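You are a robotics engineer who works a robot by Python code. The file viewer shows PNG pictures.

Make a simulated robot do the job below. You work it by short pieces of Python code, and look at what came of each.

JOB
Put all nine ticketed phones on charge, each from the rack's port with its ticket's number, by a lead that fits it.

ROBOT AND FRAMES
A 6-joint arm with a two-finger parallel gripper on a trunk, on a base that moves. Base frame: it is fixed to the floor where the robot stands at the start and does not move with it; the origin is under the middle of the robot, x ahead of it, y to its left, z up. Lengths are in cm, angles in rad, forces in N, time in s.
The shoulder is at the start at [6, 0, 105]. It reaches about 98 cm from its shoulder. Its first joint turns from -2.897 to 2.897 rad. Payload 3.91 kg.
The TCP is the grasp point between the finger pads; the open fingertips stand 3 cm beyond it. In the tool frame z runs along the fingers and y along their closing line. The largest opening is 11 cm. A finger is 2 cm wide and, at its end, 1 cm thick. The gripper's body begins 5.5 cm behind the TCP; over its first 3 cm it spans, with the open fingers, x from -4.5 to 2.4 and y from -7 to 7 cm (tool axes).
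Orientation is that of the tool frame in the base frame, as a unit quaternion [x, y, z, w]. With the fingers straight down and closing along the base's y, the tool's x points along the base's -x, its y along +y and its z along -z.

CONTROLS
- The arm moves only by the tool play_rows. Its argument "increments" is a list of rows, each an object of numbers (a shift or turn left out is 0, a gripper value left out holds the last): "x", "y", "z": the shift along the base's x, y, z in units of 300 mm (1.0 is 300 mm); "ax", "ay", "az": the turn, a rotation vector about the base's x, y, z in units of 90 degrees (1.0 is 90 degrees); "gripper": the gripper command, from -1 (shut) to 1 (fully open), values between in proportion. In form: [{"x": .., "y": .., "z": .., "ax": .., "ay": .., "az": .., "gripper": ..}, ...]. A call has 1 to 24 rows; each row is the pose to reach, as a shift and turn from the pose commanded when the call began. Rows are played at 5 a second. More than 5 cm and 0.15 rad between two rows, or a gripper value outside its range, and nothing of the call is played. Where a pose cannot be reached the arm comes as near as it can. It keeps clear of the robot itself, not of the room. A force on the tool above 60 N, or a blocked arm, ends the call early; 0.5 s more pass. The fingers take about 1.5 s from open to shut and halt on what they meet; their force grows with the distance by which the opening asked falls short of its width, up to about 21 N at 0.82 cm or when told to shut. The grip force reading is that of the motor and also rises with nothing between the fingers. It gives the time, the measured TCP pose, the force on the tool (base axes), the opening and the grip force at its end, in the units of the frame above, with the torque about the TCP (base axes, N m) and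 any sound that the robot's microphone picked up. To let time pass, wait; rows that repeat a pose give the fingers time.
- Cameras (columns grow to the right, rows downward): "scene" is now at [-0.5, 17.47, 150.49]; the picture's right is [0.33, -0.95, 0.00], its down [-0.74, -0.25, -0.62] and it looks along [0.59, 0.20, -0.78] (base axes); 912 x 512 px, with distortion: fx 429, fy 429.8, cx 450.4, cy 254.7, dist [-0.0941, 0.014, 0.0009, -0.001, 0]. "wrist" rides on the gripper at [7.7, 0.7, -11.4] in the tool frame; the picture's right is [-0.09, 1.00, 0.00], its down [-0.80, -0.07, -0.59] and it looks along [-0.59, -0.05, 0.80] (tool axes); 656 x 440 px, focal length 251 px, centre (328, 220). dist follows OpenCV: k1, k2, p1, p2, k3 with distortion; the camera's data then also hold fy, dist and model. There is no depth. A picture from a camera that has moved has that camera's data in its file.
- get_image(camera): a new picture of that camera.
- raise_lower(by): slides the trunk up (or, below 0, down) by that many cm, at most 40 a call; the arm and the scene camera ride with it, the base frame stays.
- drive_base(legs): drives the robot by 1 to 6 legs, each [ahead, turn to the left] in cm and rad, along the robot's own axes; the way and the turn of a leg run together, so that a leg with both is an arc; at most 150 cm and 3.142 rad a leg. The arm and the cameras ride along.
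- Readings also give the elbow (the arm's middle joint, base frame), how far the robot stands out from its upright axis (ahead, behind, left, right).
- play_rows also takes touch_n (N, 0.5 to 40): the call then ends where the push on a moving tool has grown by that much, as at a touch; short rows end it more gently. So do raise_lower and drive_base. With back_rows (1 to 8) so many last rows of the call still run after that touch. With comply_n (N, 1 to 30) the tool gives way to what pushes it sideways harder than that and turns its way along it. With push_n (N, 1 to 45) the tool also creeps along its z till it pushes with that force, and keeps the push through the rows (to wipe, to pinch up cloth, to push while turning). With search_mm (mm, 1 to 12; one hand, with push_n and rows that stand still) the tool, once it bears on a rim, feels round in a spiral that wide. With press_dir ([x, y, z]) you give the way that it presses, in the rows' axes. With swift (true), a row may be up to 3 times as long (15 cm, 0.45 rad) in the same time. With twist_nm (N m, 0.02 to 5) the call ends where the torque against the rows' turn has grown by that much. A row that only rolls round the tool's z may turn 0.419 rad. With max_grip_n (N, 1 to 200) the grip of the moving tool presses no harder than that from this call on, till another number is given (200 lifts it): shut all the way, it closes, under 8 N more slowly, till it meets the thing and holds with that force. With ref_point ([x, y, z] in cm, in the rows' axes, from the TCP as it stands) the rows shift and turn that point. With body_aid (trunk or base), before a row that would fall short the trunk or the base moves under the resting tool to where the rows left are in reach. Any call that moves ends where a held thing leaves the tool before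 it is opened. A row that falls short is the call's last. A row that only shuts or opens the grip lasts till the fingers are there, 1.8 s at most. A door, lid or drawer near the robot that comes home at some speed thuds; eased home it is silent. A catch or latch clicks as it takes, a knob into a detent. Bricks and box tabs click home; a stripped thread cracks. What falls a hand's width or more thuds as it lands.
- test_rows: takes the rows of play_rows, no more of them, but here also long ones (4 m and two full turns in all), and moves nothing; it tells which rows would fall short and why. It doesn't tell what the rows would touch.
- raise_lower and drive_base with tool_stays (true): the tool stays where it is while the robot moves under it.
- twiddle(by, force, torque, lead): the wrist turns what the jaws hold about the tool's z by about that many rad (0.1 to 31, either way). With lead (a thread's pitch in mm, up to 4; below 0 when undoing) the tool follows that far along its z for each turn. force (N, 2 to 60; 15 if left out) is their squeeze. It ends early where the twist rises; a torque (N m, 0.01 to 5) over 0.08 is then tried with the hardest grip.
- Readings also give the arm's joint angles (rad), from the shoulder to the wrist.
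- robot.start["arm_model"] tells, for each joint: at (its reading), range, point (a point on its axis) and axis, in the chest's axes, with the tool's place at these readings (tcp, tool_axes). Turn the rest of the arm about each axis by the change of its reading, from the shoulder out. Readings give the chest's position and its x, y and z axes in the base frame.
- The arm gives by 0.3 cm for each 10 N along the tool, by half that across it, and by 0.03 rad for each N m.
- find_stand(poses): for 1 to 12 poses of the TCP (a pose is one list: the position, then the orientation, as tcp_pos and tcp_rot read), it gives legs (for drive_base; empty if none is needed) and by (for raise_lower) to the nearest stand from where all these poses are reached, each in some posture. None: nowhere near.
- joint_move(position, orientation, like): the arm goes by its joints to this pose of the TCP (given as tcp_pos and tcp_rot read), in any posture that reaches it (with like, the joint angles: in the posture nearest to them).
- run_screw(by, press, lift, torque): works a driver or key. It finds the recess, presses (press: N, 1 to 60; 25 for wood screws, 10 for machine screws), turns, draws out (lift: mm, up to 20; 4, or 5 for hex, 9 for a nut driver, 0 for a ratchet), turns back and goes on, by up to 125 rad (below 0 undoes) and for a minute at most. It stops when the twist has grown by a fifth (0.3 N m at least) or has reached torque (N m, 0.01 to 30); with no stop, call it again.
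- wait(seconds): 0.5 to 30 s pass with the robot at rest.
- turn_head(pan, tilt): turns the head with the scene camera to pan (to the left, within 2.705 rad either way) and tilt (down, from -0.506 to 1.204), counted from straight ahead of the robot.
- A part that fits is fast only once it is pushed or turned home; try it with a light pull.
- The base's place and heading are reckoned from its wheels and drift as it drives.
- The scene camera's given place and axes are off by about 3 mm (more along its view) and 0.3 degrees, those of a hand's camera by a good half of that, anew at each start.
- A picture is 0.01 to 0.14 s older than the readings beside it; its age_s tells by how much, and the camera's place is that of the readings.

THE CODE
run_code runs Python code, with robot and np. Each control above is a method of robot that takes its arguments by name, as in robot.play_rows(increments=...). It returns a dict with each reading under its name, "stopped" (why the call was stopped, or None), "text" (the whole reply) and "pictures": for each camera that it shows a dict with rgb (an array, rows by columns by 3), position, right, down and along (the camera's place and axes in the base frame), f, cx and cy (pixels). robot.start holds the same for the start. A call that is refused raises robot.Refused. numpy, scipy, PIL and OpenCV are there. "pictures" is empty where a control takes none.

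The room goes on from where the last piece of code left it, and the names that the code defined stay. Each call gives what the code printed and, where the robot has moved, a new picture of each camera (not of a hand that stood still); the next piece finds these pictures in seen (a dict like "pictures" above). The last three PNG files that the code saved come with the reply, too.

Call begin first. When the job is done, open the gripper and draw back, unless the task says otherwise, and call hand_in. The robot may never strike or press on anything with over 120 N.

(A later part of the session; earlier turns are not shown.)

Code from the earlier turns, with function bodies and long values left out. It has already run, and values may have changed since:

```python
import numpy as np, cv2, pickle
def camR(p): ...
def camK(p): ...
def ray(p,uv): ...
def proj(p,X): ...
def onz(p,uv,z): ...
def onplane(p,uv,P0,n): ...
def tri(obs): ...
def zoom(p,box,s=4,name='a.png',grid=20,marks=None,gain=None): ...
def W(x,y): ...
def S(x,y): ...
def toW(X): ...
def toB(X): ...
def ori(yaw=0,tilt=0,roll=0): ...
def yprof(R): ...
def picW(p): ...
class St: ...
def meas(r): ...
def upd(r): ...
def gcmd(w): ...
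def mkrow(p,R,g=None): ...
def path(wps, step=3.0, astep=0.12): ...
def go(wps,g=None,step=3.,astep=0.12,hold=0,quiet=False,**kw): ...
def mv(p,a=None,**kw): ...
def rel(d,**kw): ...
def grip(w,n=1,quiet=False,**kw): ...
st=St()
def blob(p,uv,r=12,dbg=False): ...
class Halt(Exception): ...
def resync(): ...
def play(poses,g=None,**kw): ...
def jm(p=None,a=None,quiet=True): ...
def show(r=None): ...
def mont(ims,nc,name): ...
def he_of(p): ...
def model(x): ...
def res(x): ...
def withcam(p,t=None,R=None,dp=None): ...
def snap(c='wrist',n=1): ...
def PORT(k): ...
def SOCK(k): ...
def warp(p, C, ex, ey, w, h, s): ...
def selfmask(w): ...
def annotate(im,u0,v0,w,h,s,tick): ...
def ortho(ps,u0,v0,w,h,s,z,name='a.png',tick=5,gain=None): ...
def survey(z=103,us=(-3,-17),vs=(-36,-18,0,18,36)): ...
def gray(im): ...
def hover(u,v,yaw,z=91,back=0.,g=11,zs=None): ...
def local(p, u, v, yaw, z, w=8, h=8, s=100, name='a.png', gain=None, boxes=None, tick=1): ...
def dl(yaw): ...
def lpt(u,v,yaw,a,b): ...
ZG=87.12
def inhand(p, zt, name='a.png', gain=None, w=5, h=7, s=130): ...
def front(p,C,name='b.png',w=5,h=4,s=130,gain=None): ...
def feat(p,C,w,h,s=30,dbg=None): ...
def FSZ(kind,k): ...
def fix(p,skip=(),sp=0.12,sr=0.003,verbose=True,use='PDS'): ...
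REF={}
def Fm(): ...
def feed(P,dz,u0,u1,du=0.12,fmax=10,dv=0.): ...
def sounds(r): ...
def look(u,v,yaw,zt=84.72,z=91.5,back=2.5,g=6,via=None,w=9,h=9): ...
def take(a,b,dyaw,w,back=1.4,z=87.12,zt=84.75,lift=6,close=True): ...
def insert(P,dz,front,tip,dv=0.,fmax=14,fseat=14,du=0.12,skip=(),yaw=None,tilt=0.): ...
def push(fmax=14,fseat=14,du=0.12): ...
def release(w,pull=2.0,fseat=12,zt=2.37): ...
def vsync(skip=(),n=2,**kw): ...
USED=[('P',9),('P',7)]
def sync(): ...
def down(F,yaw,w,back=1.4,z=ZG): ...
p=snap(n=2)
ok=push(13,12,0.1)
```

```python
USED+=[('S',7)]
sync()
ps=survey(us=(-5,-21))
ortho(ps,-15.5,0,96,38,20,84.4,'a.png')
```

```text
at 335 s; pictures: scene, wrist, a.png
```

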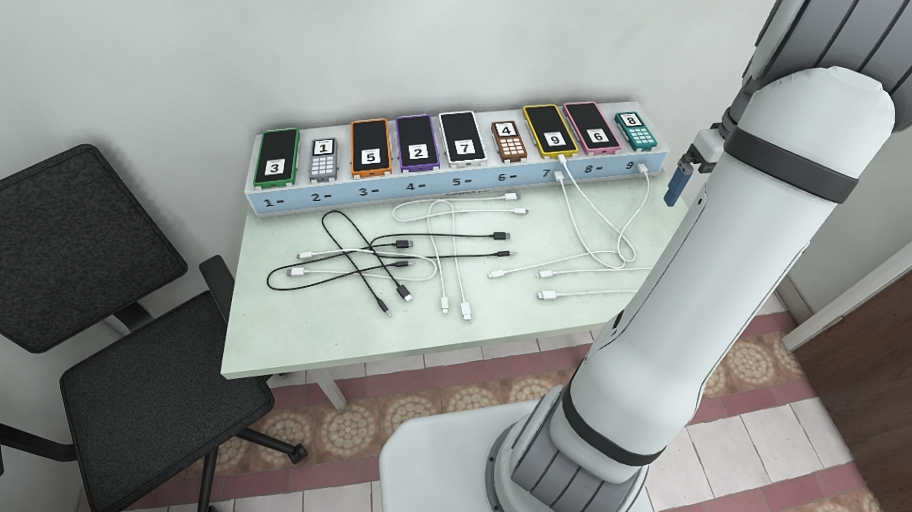

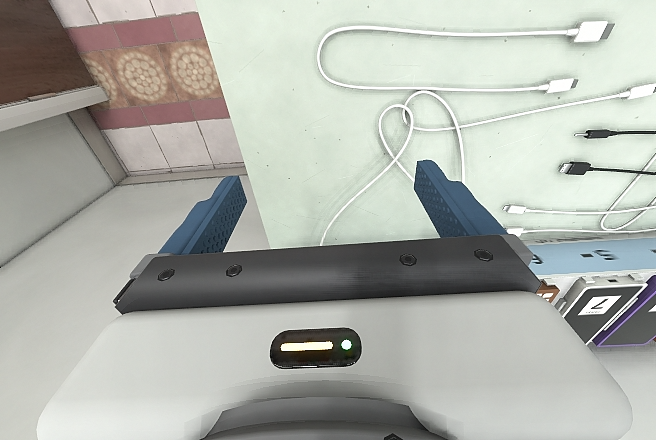

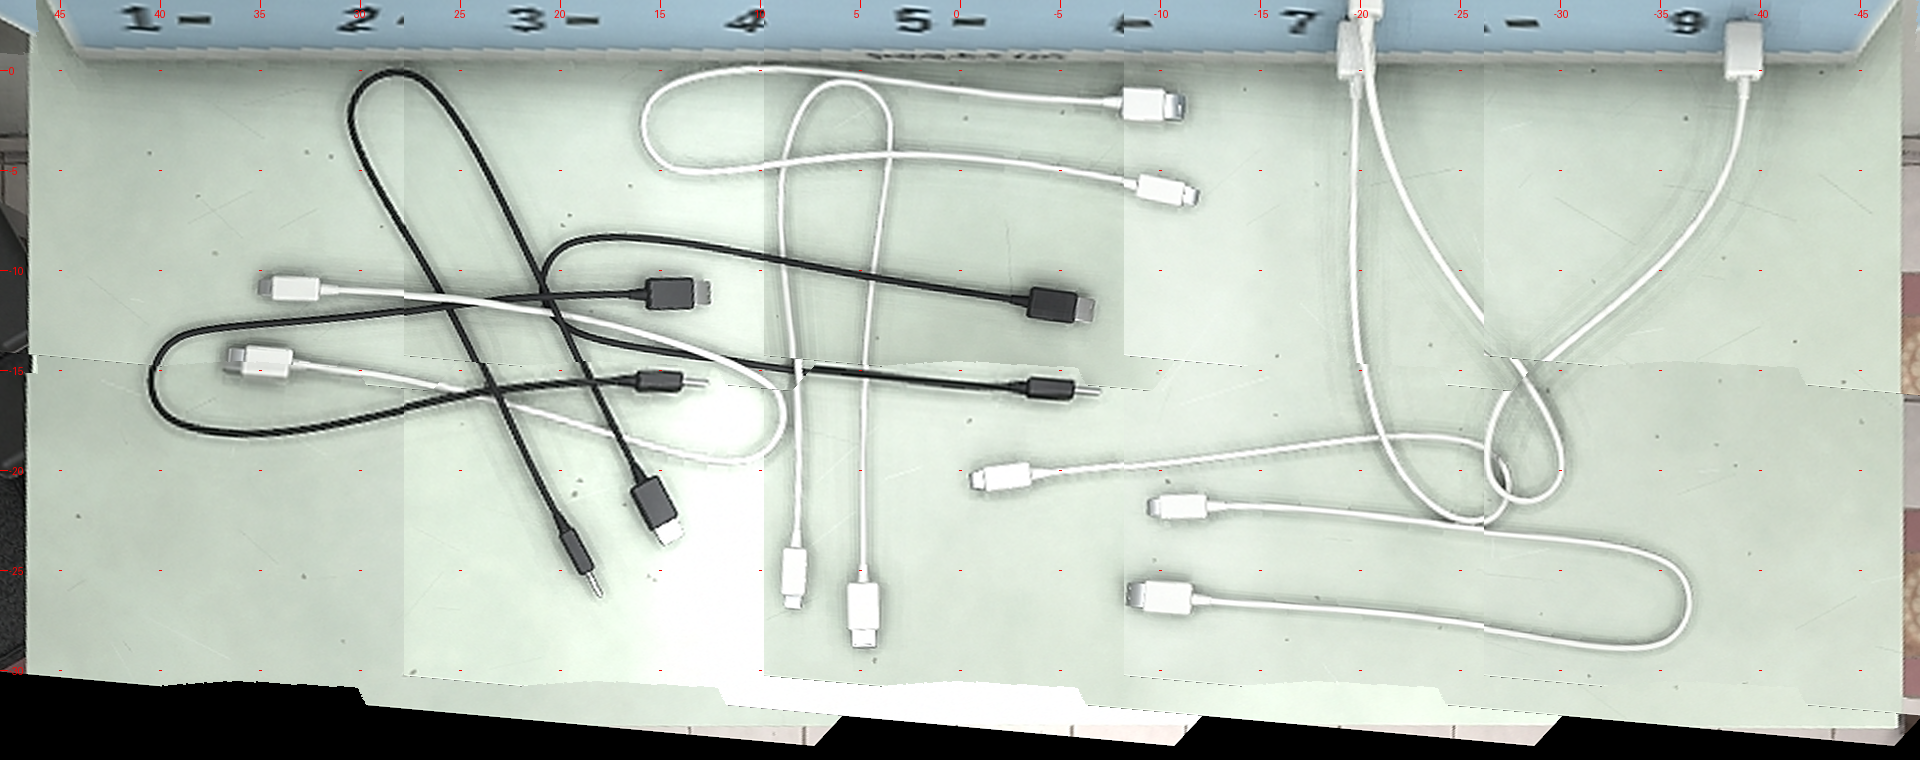

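```python
mv((-20,0,115),(0,0,0),quiet=True,g=3)
mv((-28,22,135),(1.57,0,0),hold=2)
robot.turn_head(pan=0.1,tilt=0.3)
p=snap('scene')
Rt=st.R
im=warp(p,st.p+Rt@np.array([0,0,-7.]),Rt[:,0],Rt[:,2],24,24,35)[0]; annotate(im,7,0,24,24,35,1).save('a.png')
print(p['position'])
robot.turn_head(pan=-0.15,tilt=0.95)
mv((-20,10,110),(0,0,0))
```

```text
t 341.6 pos [-28.11  22.01 135.06] ypr [1.57  0.004 0.002] cmd [-28.  22. 135.] F [-0.3  0.   0.5] T [ 0.01 -0.02  0.04] w 3.02 gf 0.0 j7 -0.888 stop None
[-60.669  14.892 155.71 ]
t 347.6 pos [-20.07  10.14 109.88] ypr [-0.002  0.001 -0.003] cmd [-20.  10. 110.] F [0.9 0.  0.7] T [-0.01 -0.01  0.03] w 3.02 gf 0.0 j7 0.302 stop None
at 348 s; pictures: scene, wrist, a.png
```

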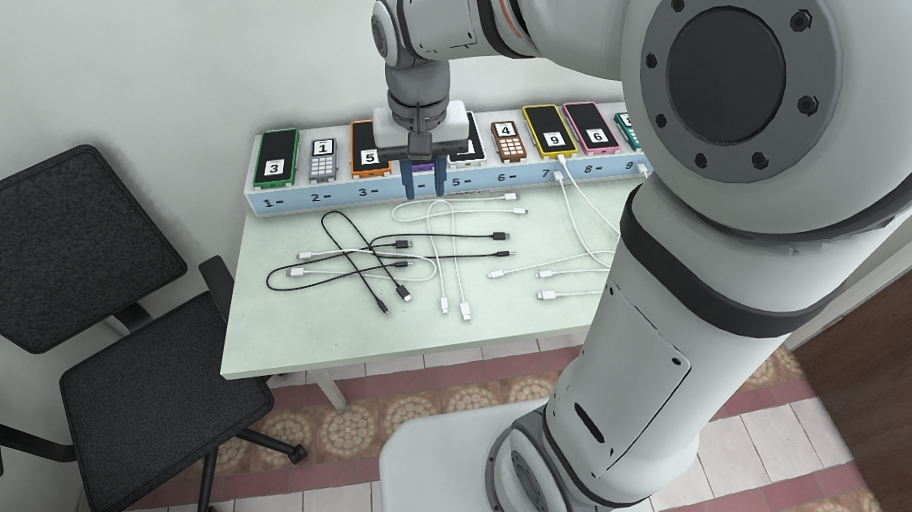

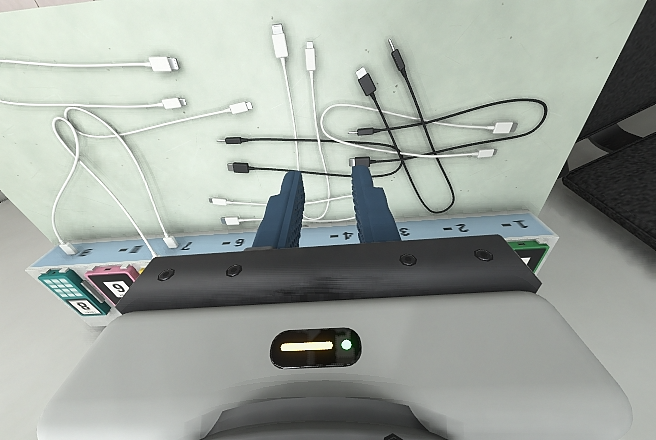

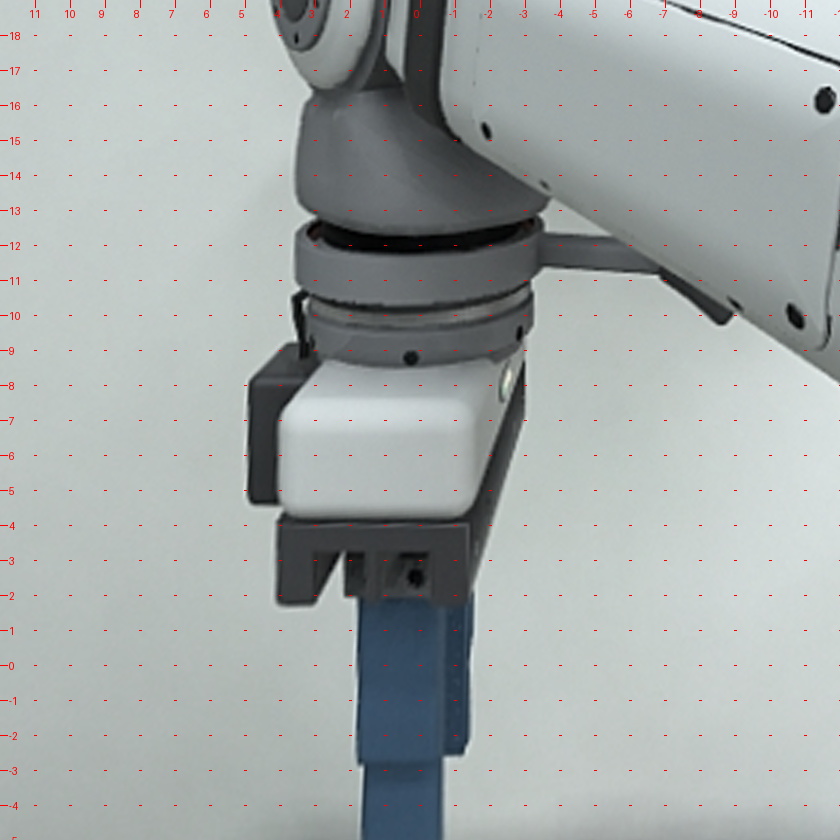

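```python
qs=[]
for v in (7,16,25):
    mv((-10,v,93),(0,0,0),hold=2,quiet=True,g=11); qs.append(snap(n=2))
ortho(qs,-13,16,30,16,62,84.5,'a.png',tick=2,gain=(0,250))
mont([zoom(q,(180,0,480,200),3,None,0).rotate(180) for q in qs[1:]],2,'b.png')
```

```text
at 352 s; pictures: scene, wrist, a.png, b.png
```

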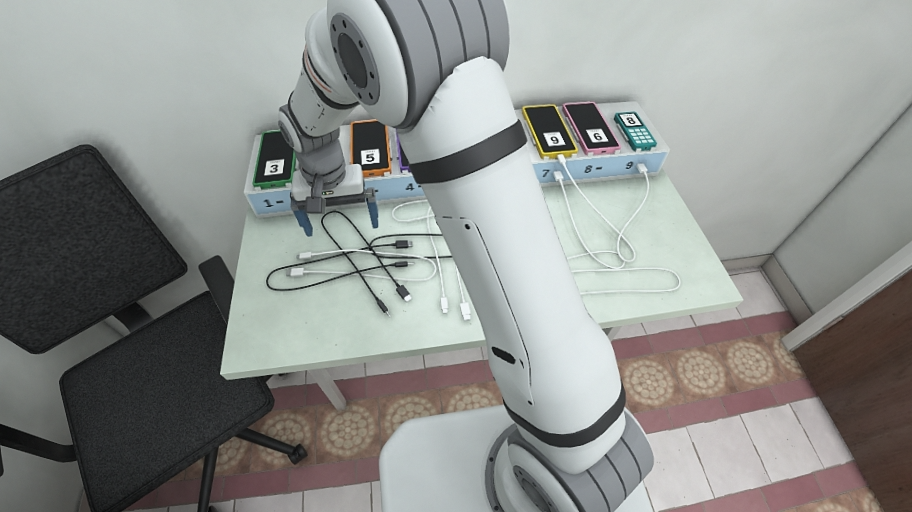

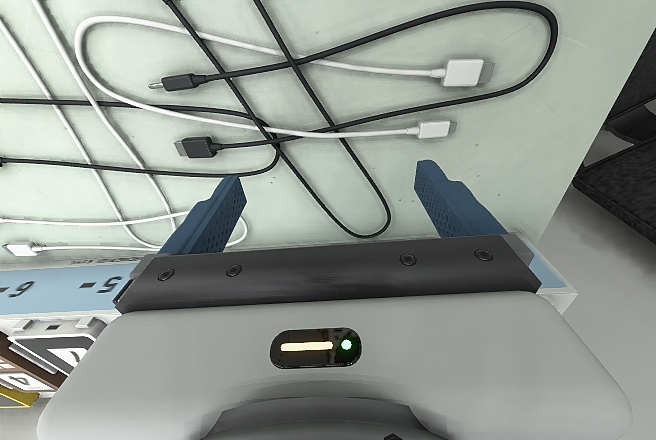

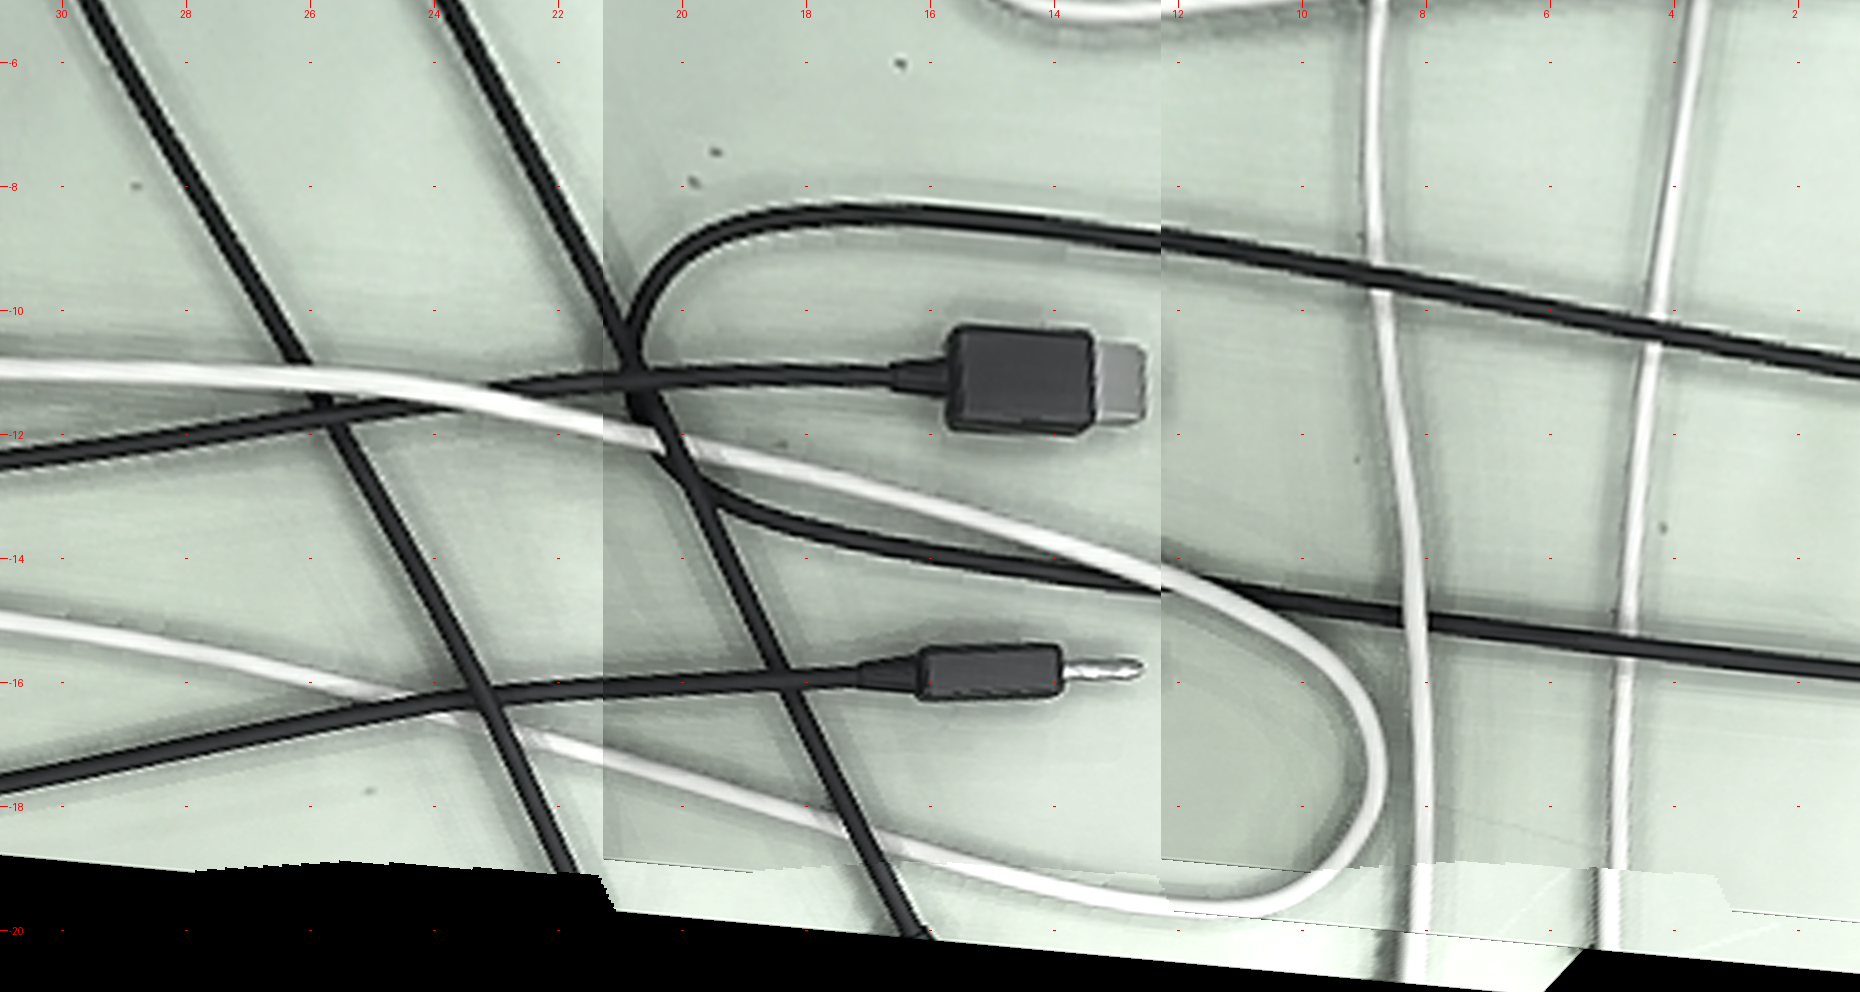

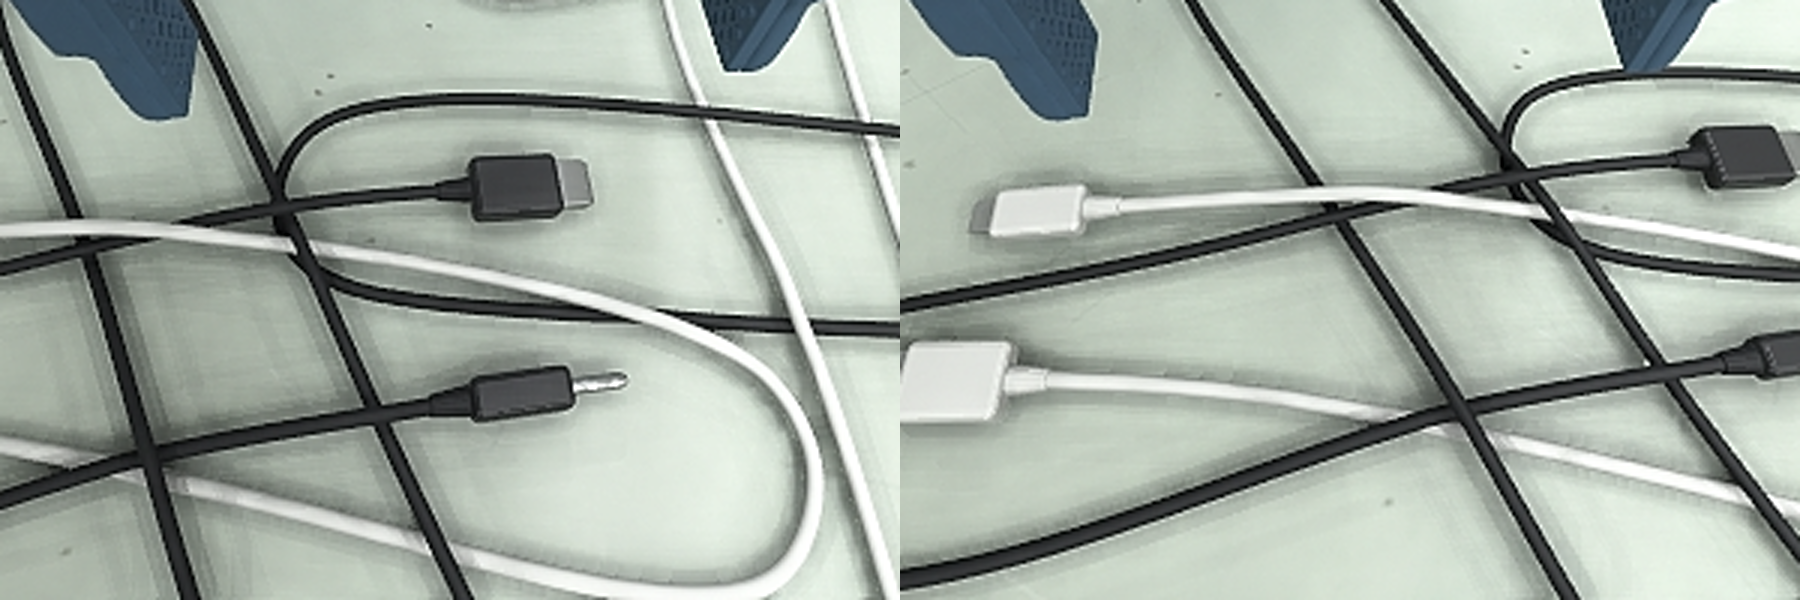

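```python
def test(wps):
    P=path(wps,step=6,astep=0.3)
    r=robot.test_rows(increments=[mkrow(p,R) for p,R,_ in P[:24]]); print(r['text'][:500])
mv((-14,5,100),(0,0,0),quiet=True); sync()
p=look(-15.9,-4.5,-1.63,zt=84.8,g=3)
test([((-24,-2,96),(-2.0,0,0)),((-33,0,98),(-2.4,0,0))])
```

```text
would fall short: row 4 (row 4: joint 3 at its end (1 is at the shoulder); short by 3.3 cm and 0.14 rad; the last pose is in reach with the trunk moved by -5.0 cm; with body_aid the robot looks for a place from which the rows are in reach)
at 358 s; pictures: scene, wrist, a.png
```

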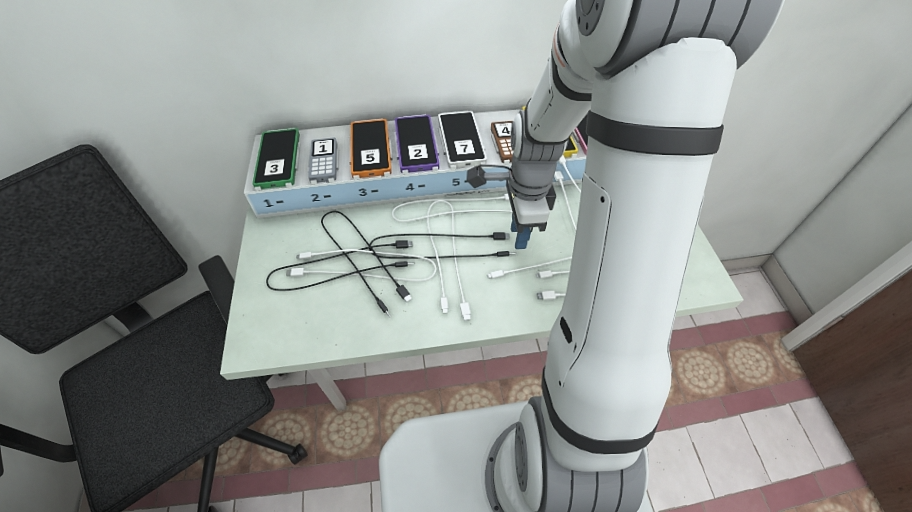

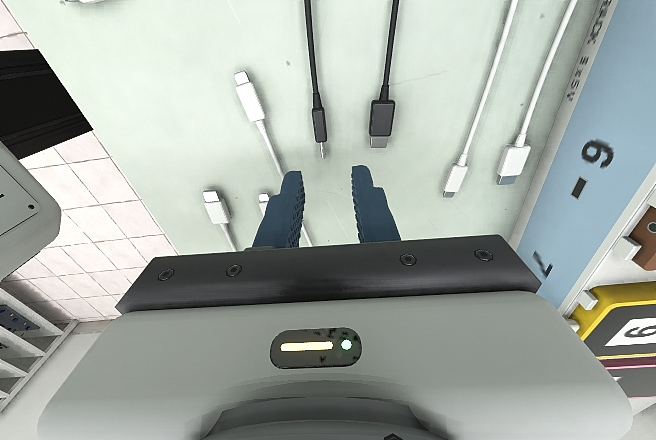

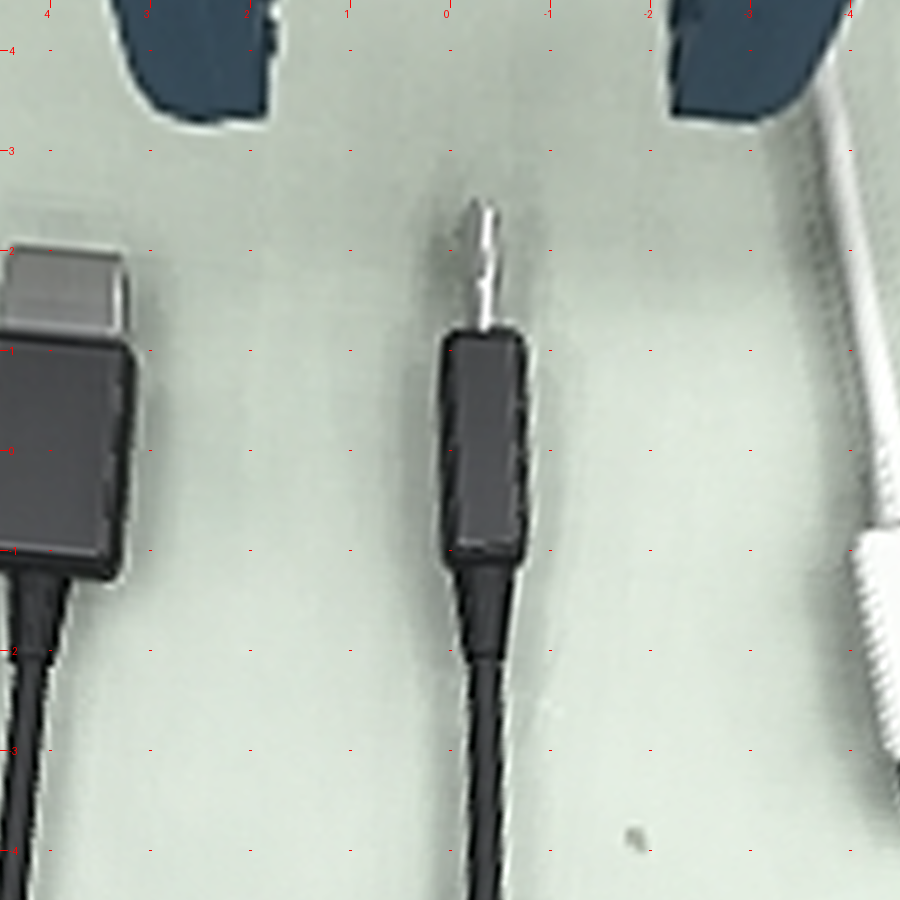

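```python
take(1.24,-0.33,0.0,2.2,back=1.6,z=87.12,zt=84.83,lift=5)
go([((-22,-3,96),(-1.9,0,0)),((-28,-1,99),(-2.2,0,0))],step=1.2,astep=0.08,hold=3)
zoom(snap('scene'),(250,170,620,380),4,'b.png',0)
```

```text
t 363.0 pos [-16.27  -4.16  87.13] ypr [-1.629 -0.001 -0.003] cmd [-16.21  -4.12  87.12] F [ 0.1  0.2 -0.3] T [ 0.05  0.02 -0.01] w 2.22 gf 0.0 j7 1.552 stop None
t 364.3 pos [-16.27  -4.16  87.11] ypr [-1.629 -0.001 -0.003] cmd [-16.21  -4.12  87.12] F [0.6 0.3 0.1] T [-0.02  0.    0.  ] w 0.81 gf 20.8 j7 1.552 stop None
t 365.8 pos [-16.28  -4.07  92.05] ypr [-1.629 -0.001 -0.003] cmd [-16.21  -4.12  92.12] F [-0.1 -0.6 -0.2] T [-0.01 -0.   -0.01] w 0.81 gf 21.0 j7 1.552 stop None
t 369.1 pos [-27.93  -0.93  98.92] ypr [-2.196  0.001  0.001] cmd [-28.  -1.  99.] F [-0.1  0.5 -0.4] T [ 0.02 -0.01  0.  ] w 0.81 gf 20.7 j7 2.201 stop None
at 369 s; pictures: scene, wrist, a.png, b.png
```

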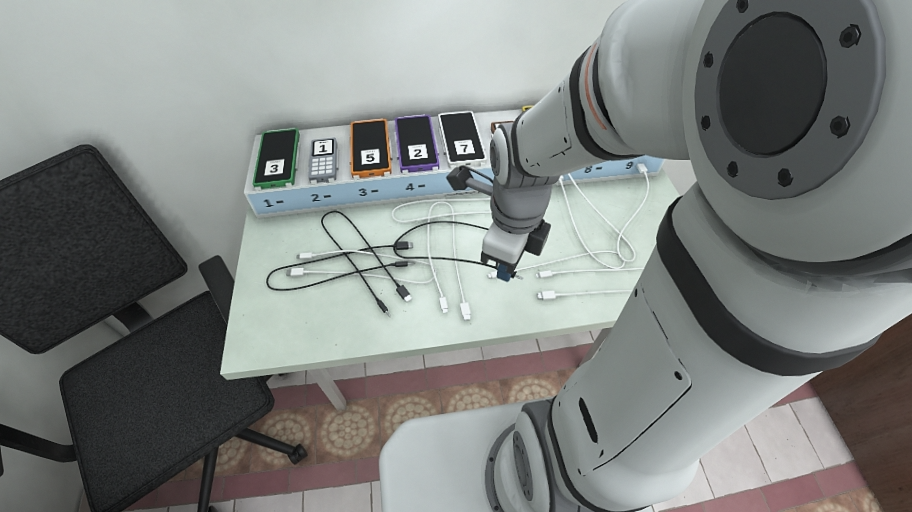

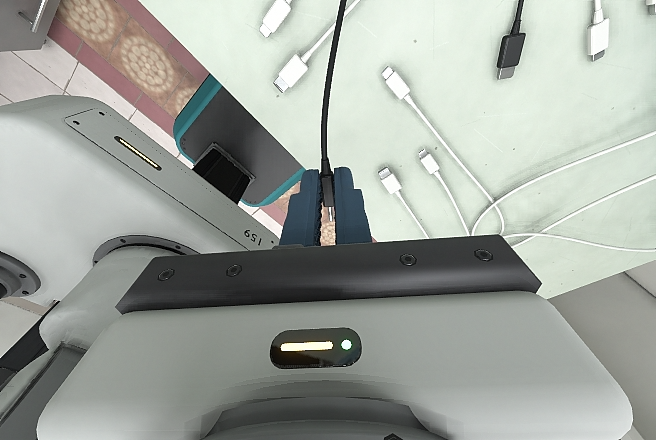

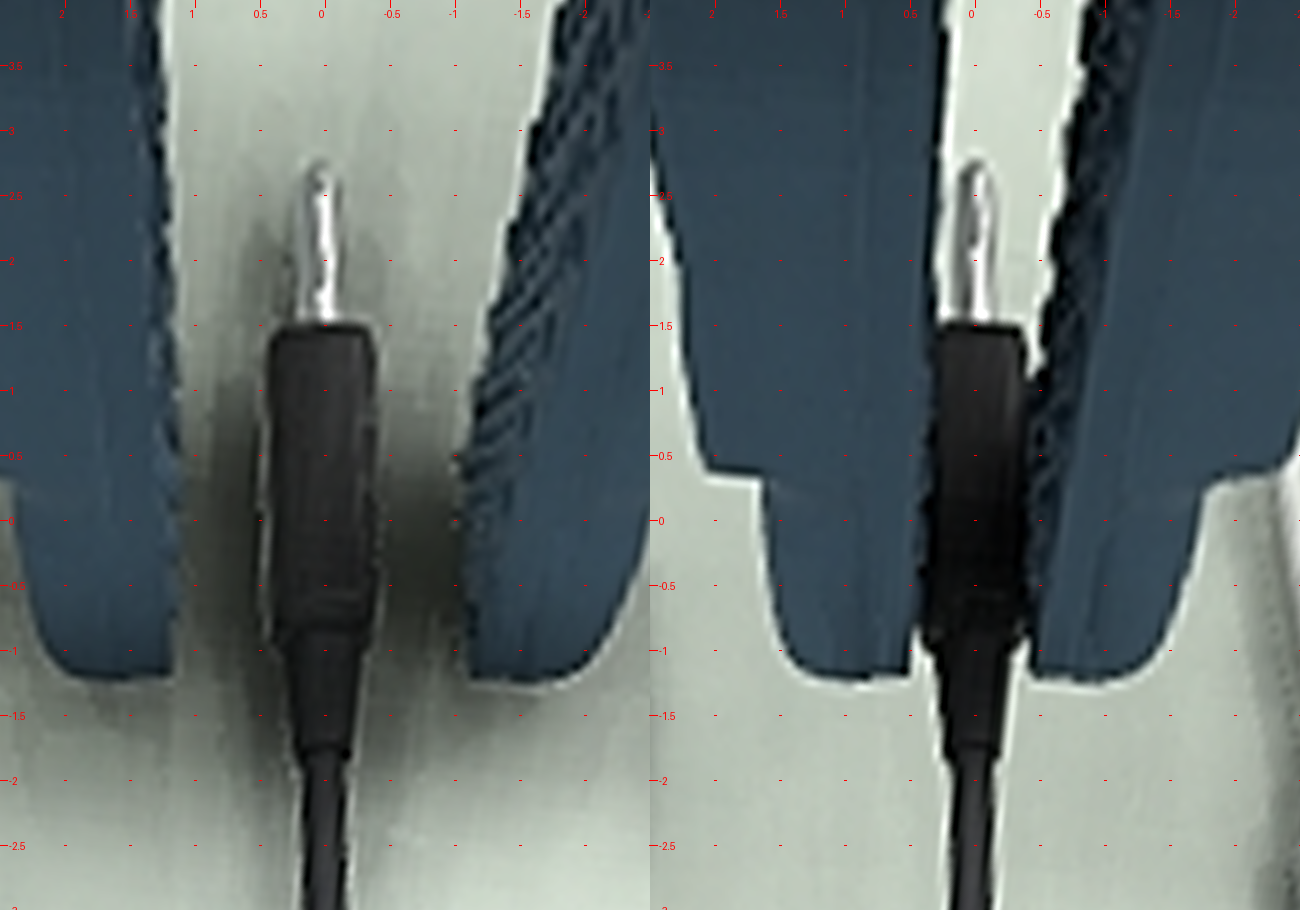

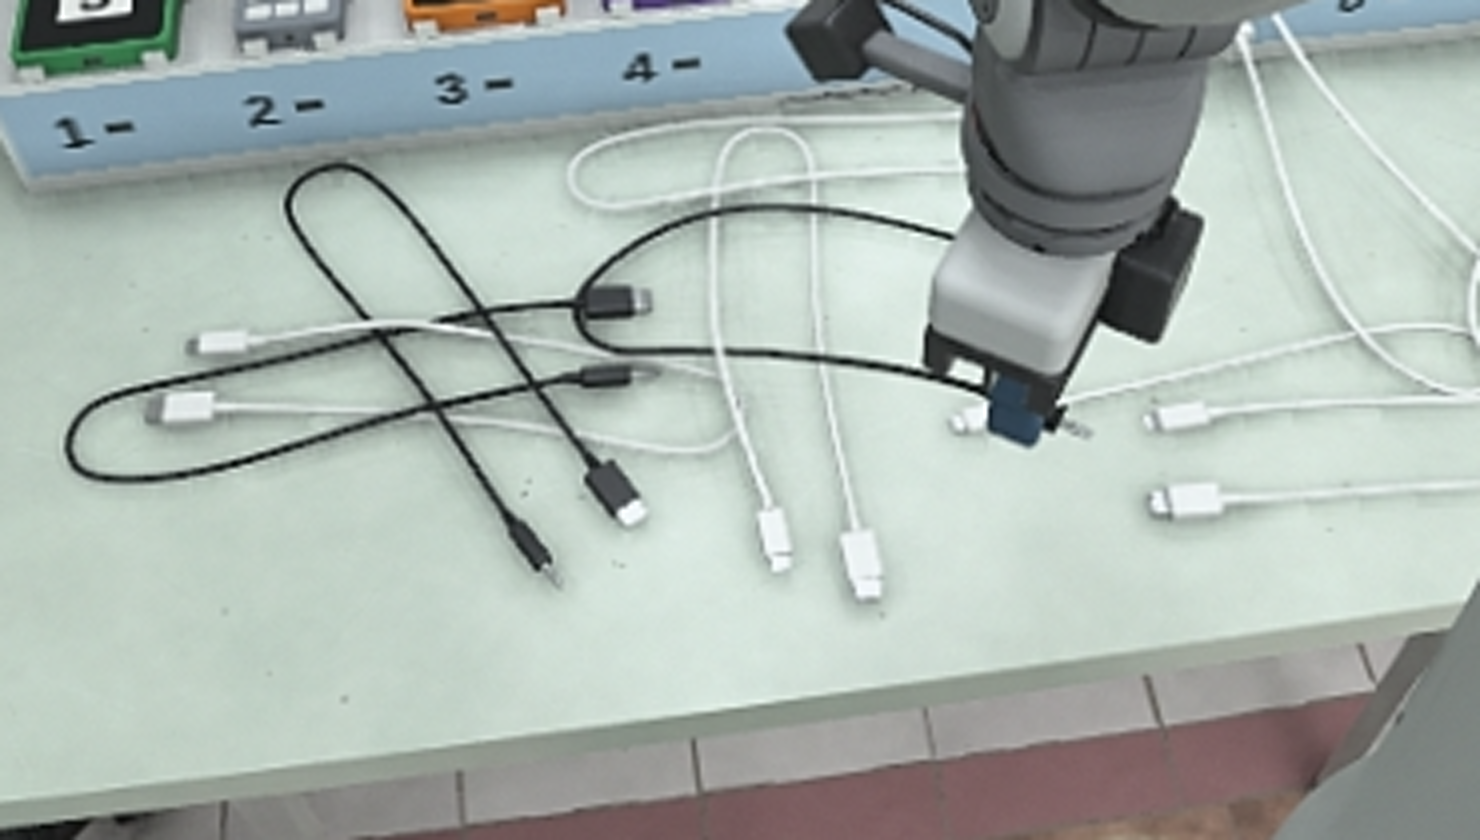

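```python
r=upd(robot.raise_lower(by=-9,tool_stays=True)); resync(); show()
jm((-28,-1,99),(-2.2,0,0))
wp=[((-27,0,92),(-1.9,0,0)),((-30.5,2,90.5),(-1.65,0,0))]
test(wp)
go(wp,step=0.8,astep=0.06,hold=3)
zoom(snap('scene'),(200,170,620,420),4,'b.png',0)
```

```text
t 371.1 pos [-27.99  -1.04  98.94] ypr [-2.196  0.001  0.001] cmd [-27.99  -1.04  98.94] F [-0.1  0.3 -0.1] T [-0.01  0.03 -0.02] w 0.81 gf 21.3 j7 2.201 stop None
every row is in reach
t 375.2 pos [-30.51   2.06  90.43] ypr [-1.647 -0.001 -0.003] cmd [-30.5   2.   90.5] F [-0.2  0.1 -0.1] T [-0.01 -0.01  0.02] w 0.81 gf 20.8 j7 1.766 stop None
at 375 s; pictures: scene, wrist, b.png
```

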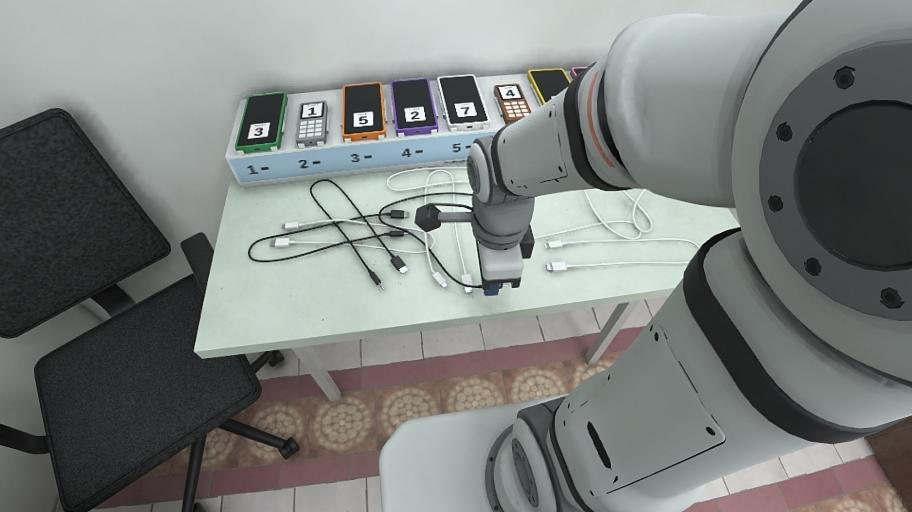

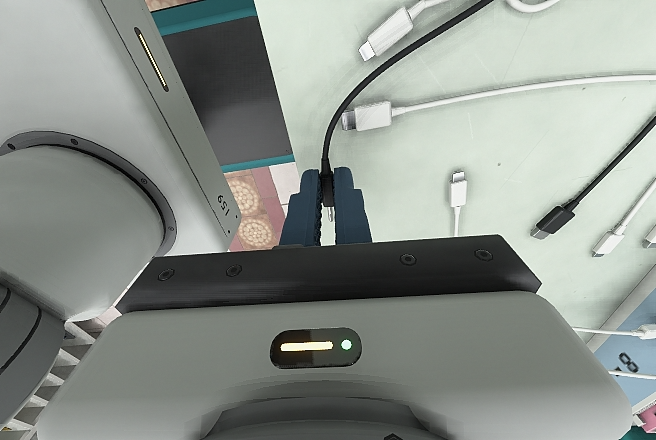

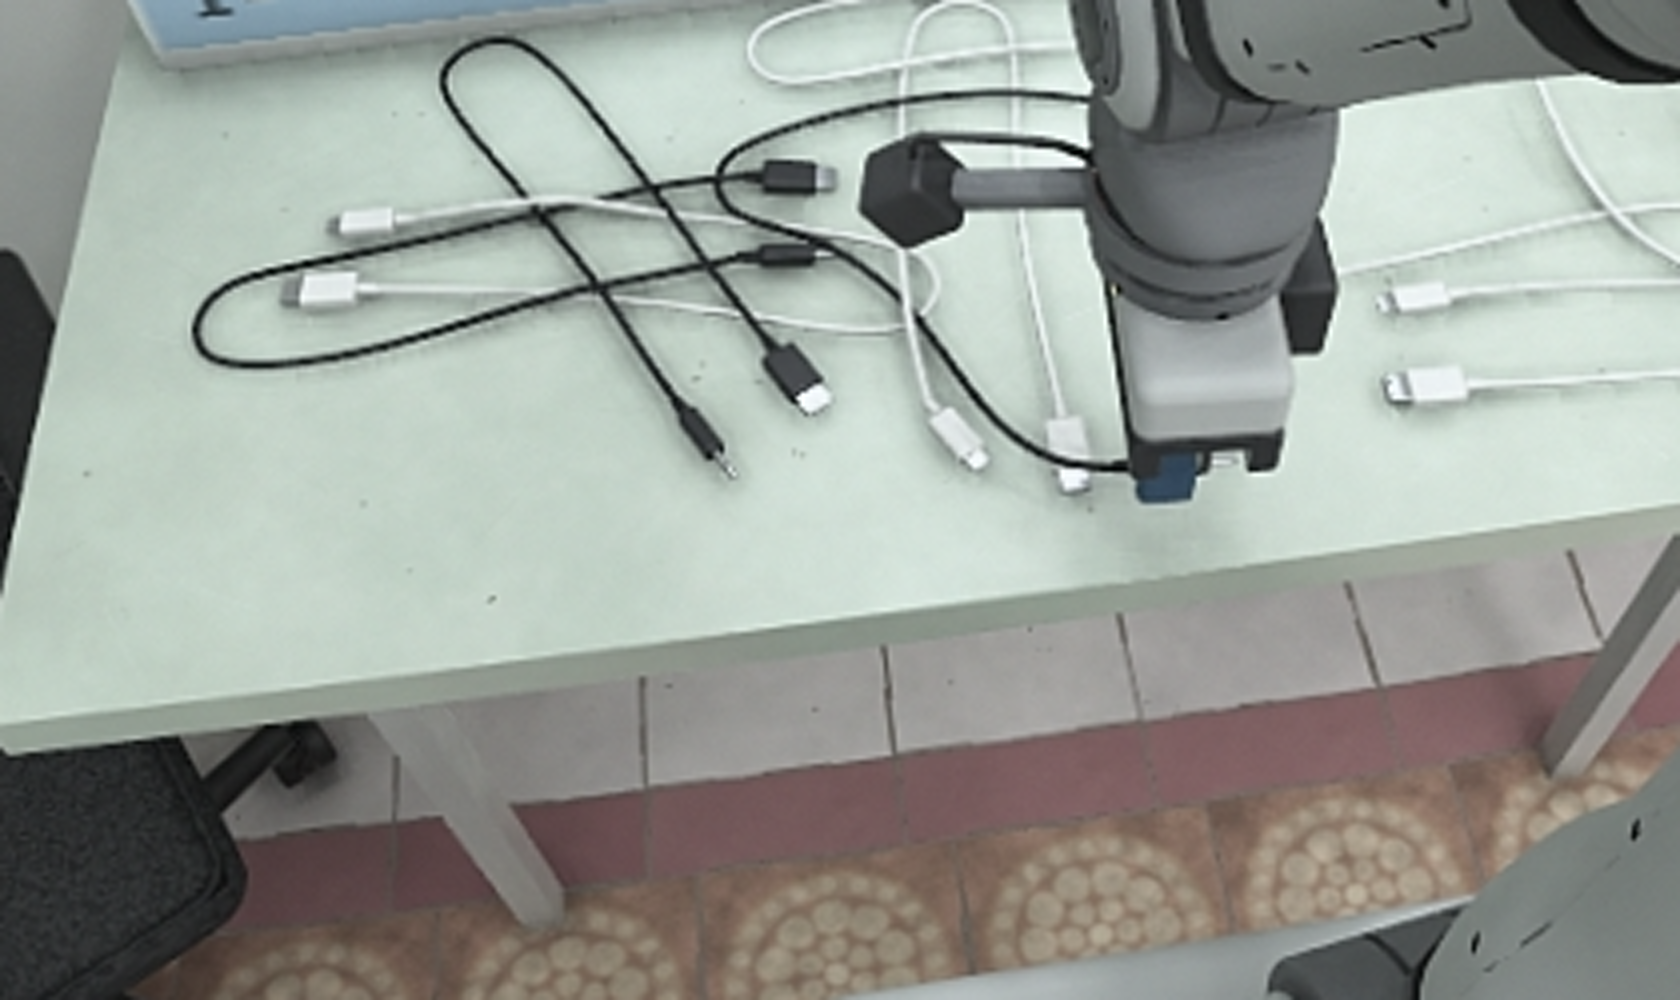

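```python
go([((-30,-1.5,90),(-1.9,0,0)),((-30,-1.5,87.2),(-1.9,0,0))],step=0.7,astep=0.06,hold=2)
grip(2.2,n=3,quiet=True)
rel((0,0,9),step=1.5,quiet=True)
mv((-22,6,98),(0.3,0,0),g=11,hold=3,quiet=True)
p=snap(n=2); ortho([p],-22,4,30,22,45,84.6,'a.png',tick=2)
```

```text
t 377.4 pos [-29.95  -1.53  88.32] ypr [-1.897 -0.    -0.003] cmd [-29.95  -1.53  88.32] F [ 0.   0.  -0.5] T [ 0.01 -0.03  0.04] w 0.81 gf 20.9 j7 1.88 stop None
    out of reach, approached as far as the arm can: row 9 (row 9: joint 3 at its end (1 is at the shoulder); short by 0.5 cm and 0.0 rad)
Traceback (most recent call last):
  File "code41", line 2, in <module>
    go([((-30,-1.5,90),(-1.9,0,0)),((-30,-1.5,87.2),(-1.9,0,0))],step=0.7,astep=0.06,hold=2)
    ~~^^^^^^^^^^^^^^^^^^^^^^^^^^^^^^^^^^^^^^^^^^^^^^^^^^^^^^^^^^^^^^^^^^^^^^^^^^^^^^^^^^^^^^
Halt: row fell short
at 377 s; pictures: scene, wrist
```

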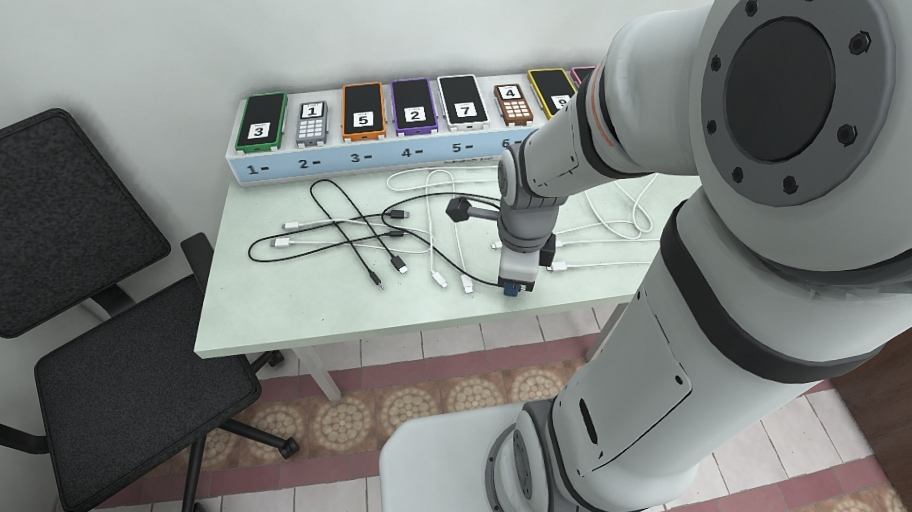

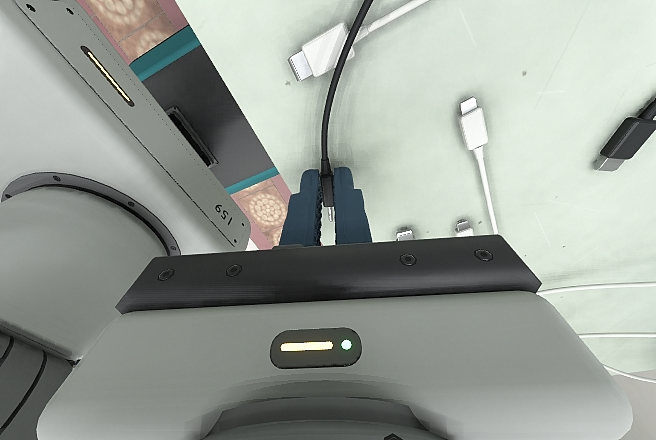

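```python
jm((-28.5,-2,90),(-1.9,0,0))
wp=[((-27,-3,89),(-1.9,0,0)),((-27,-3,87.25),(-1.9,0,0))]
test(wp)
go(wp,step=0.6,astep=0.06,hold=2)
grip(2.2,n=3,quiet=True)
rel((0,0,9),step=1.5,quiet=True)
mv((-20,6,98),(0.3,0,0),g=11,hold=3,quiet=True)
p=snap(n=2); ortho([p],-21,4,30,22,45,84.6,'a.png',tick=2)
```

```text
every row is in reach
t 380.0 pos [-27.02  -2.9   87.19] ypr [-1.897 -0.    -0.003] cmd [-27.    -3.    87.25] F [ 0.3  0.2 -0.7] T [ 0.02 -0.03  0.  ] w 0.81 gf 21.7 j7 1.831 stop None
at 387 s; pictures: scene, wrist, a.png
```

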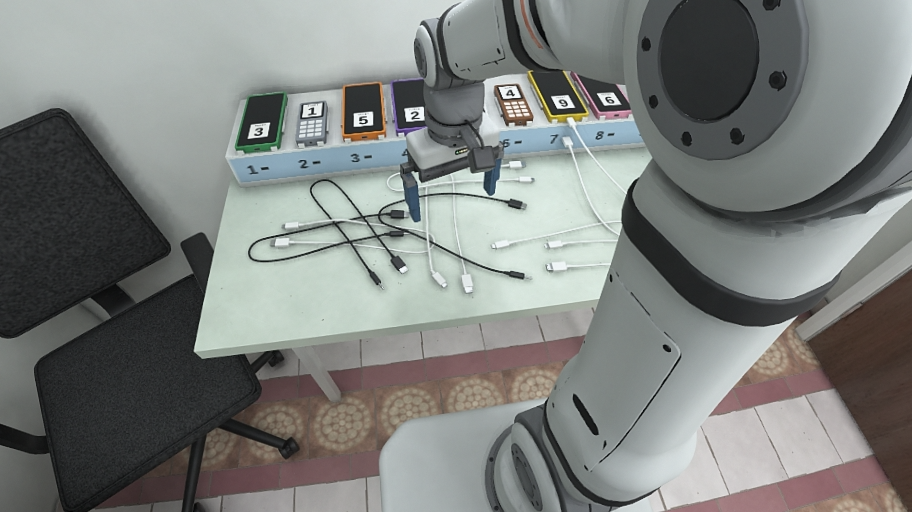

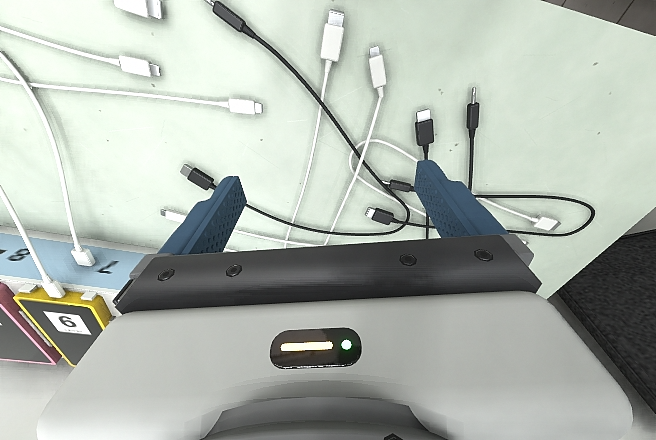

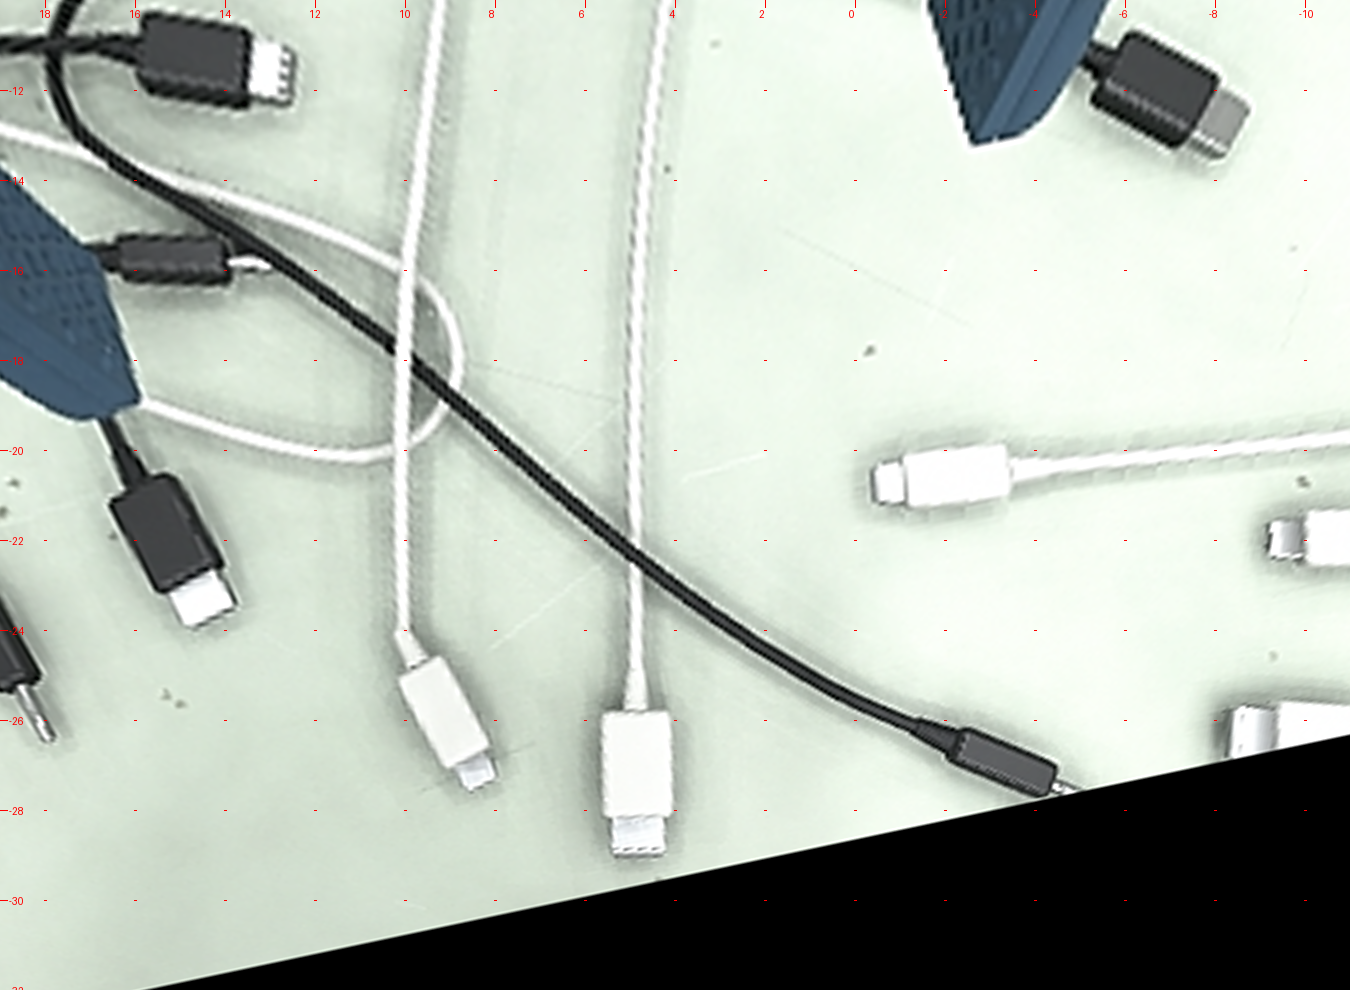

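```python
pa=down((-25.8,9.1),0.5,2.6,back=0,z=87.12); inhand(pa,2.5,'b.png')
grip(0,quiet=True); grip(0,n=2)
go([((-25.5,9,91),(0.5,0,0)),((-21,2,91),(0.9,0,0)),((-16,-2,90),(1.25,0,0)),((-16,-2,87.2),(1.25,0,0))],step=0.9,astep=0.07,hold=2)
grip(2.2,n=3,quiet=True)
rel((0,0,9),step=1.5,quiet=True)
mv((-18,2,100),(0,0,0),g=11,hold=3,quiet=True)
p=snap(n=2); ortho([p],-18,2,36,26,40,84.6,'a.png',tick=2)
```

```text
t 392.6 pos [-25.73   9.18  87.09] ypr [ 0.497 -0.001 -0.002] cmd [-25.8    9.1   87.12] F [-0.3  0.1 -0.2] T [0.01 0.   0.  ] w 2.54 gf 0.0 j7 -0.171 stop None
t 393.9 pos [-25.73   9.18  87.08] ypr [ 0.497 -0.001 -0.002] cmd [-25.8    9.1   87.12] F [ 0.  -0.  -0.3] T [0.04 0.02 0.01] w 1.13 gf 21.4 j7 -0.171 stop None
t 400.3 pos [-15.95  -1.96  87.21] ypr [ 1.247 -0.001  0.002] cmd [-16.   -2.   87.2] F [-0.4  0.2  0.6] T [ 0.02 -0.02  0.01] w 1.13 gf 21.2 j7 -1.274 stop None
at 406 s; pictures: scene, wrist, b.png, a.png
```

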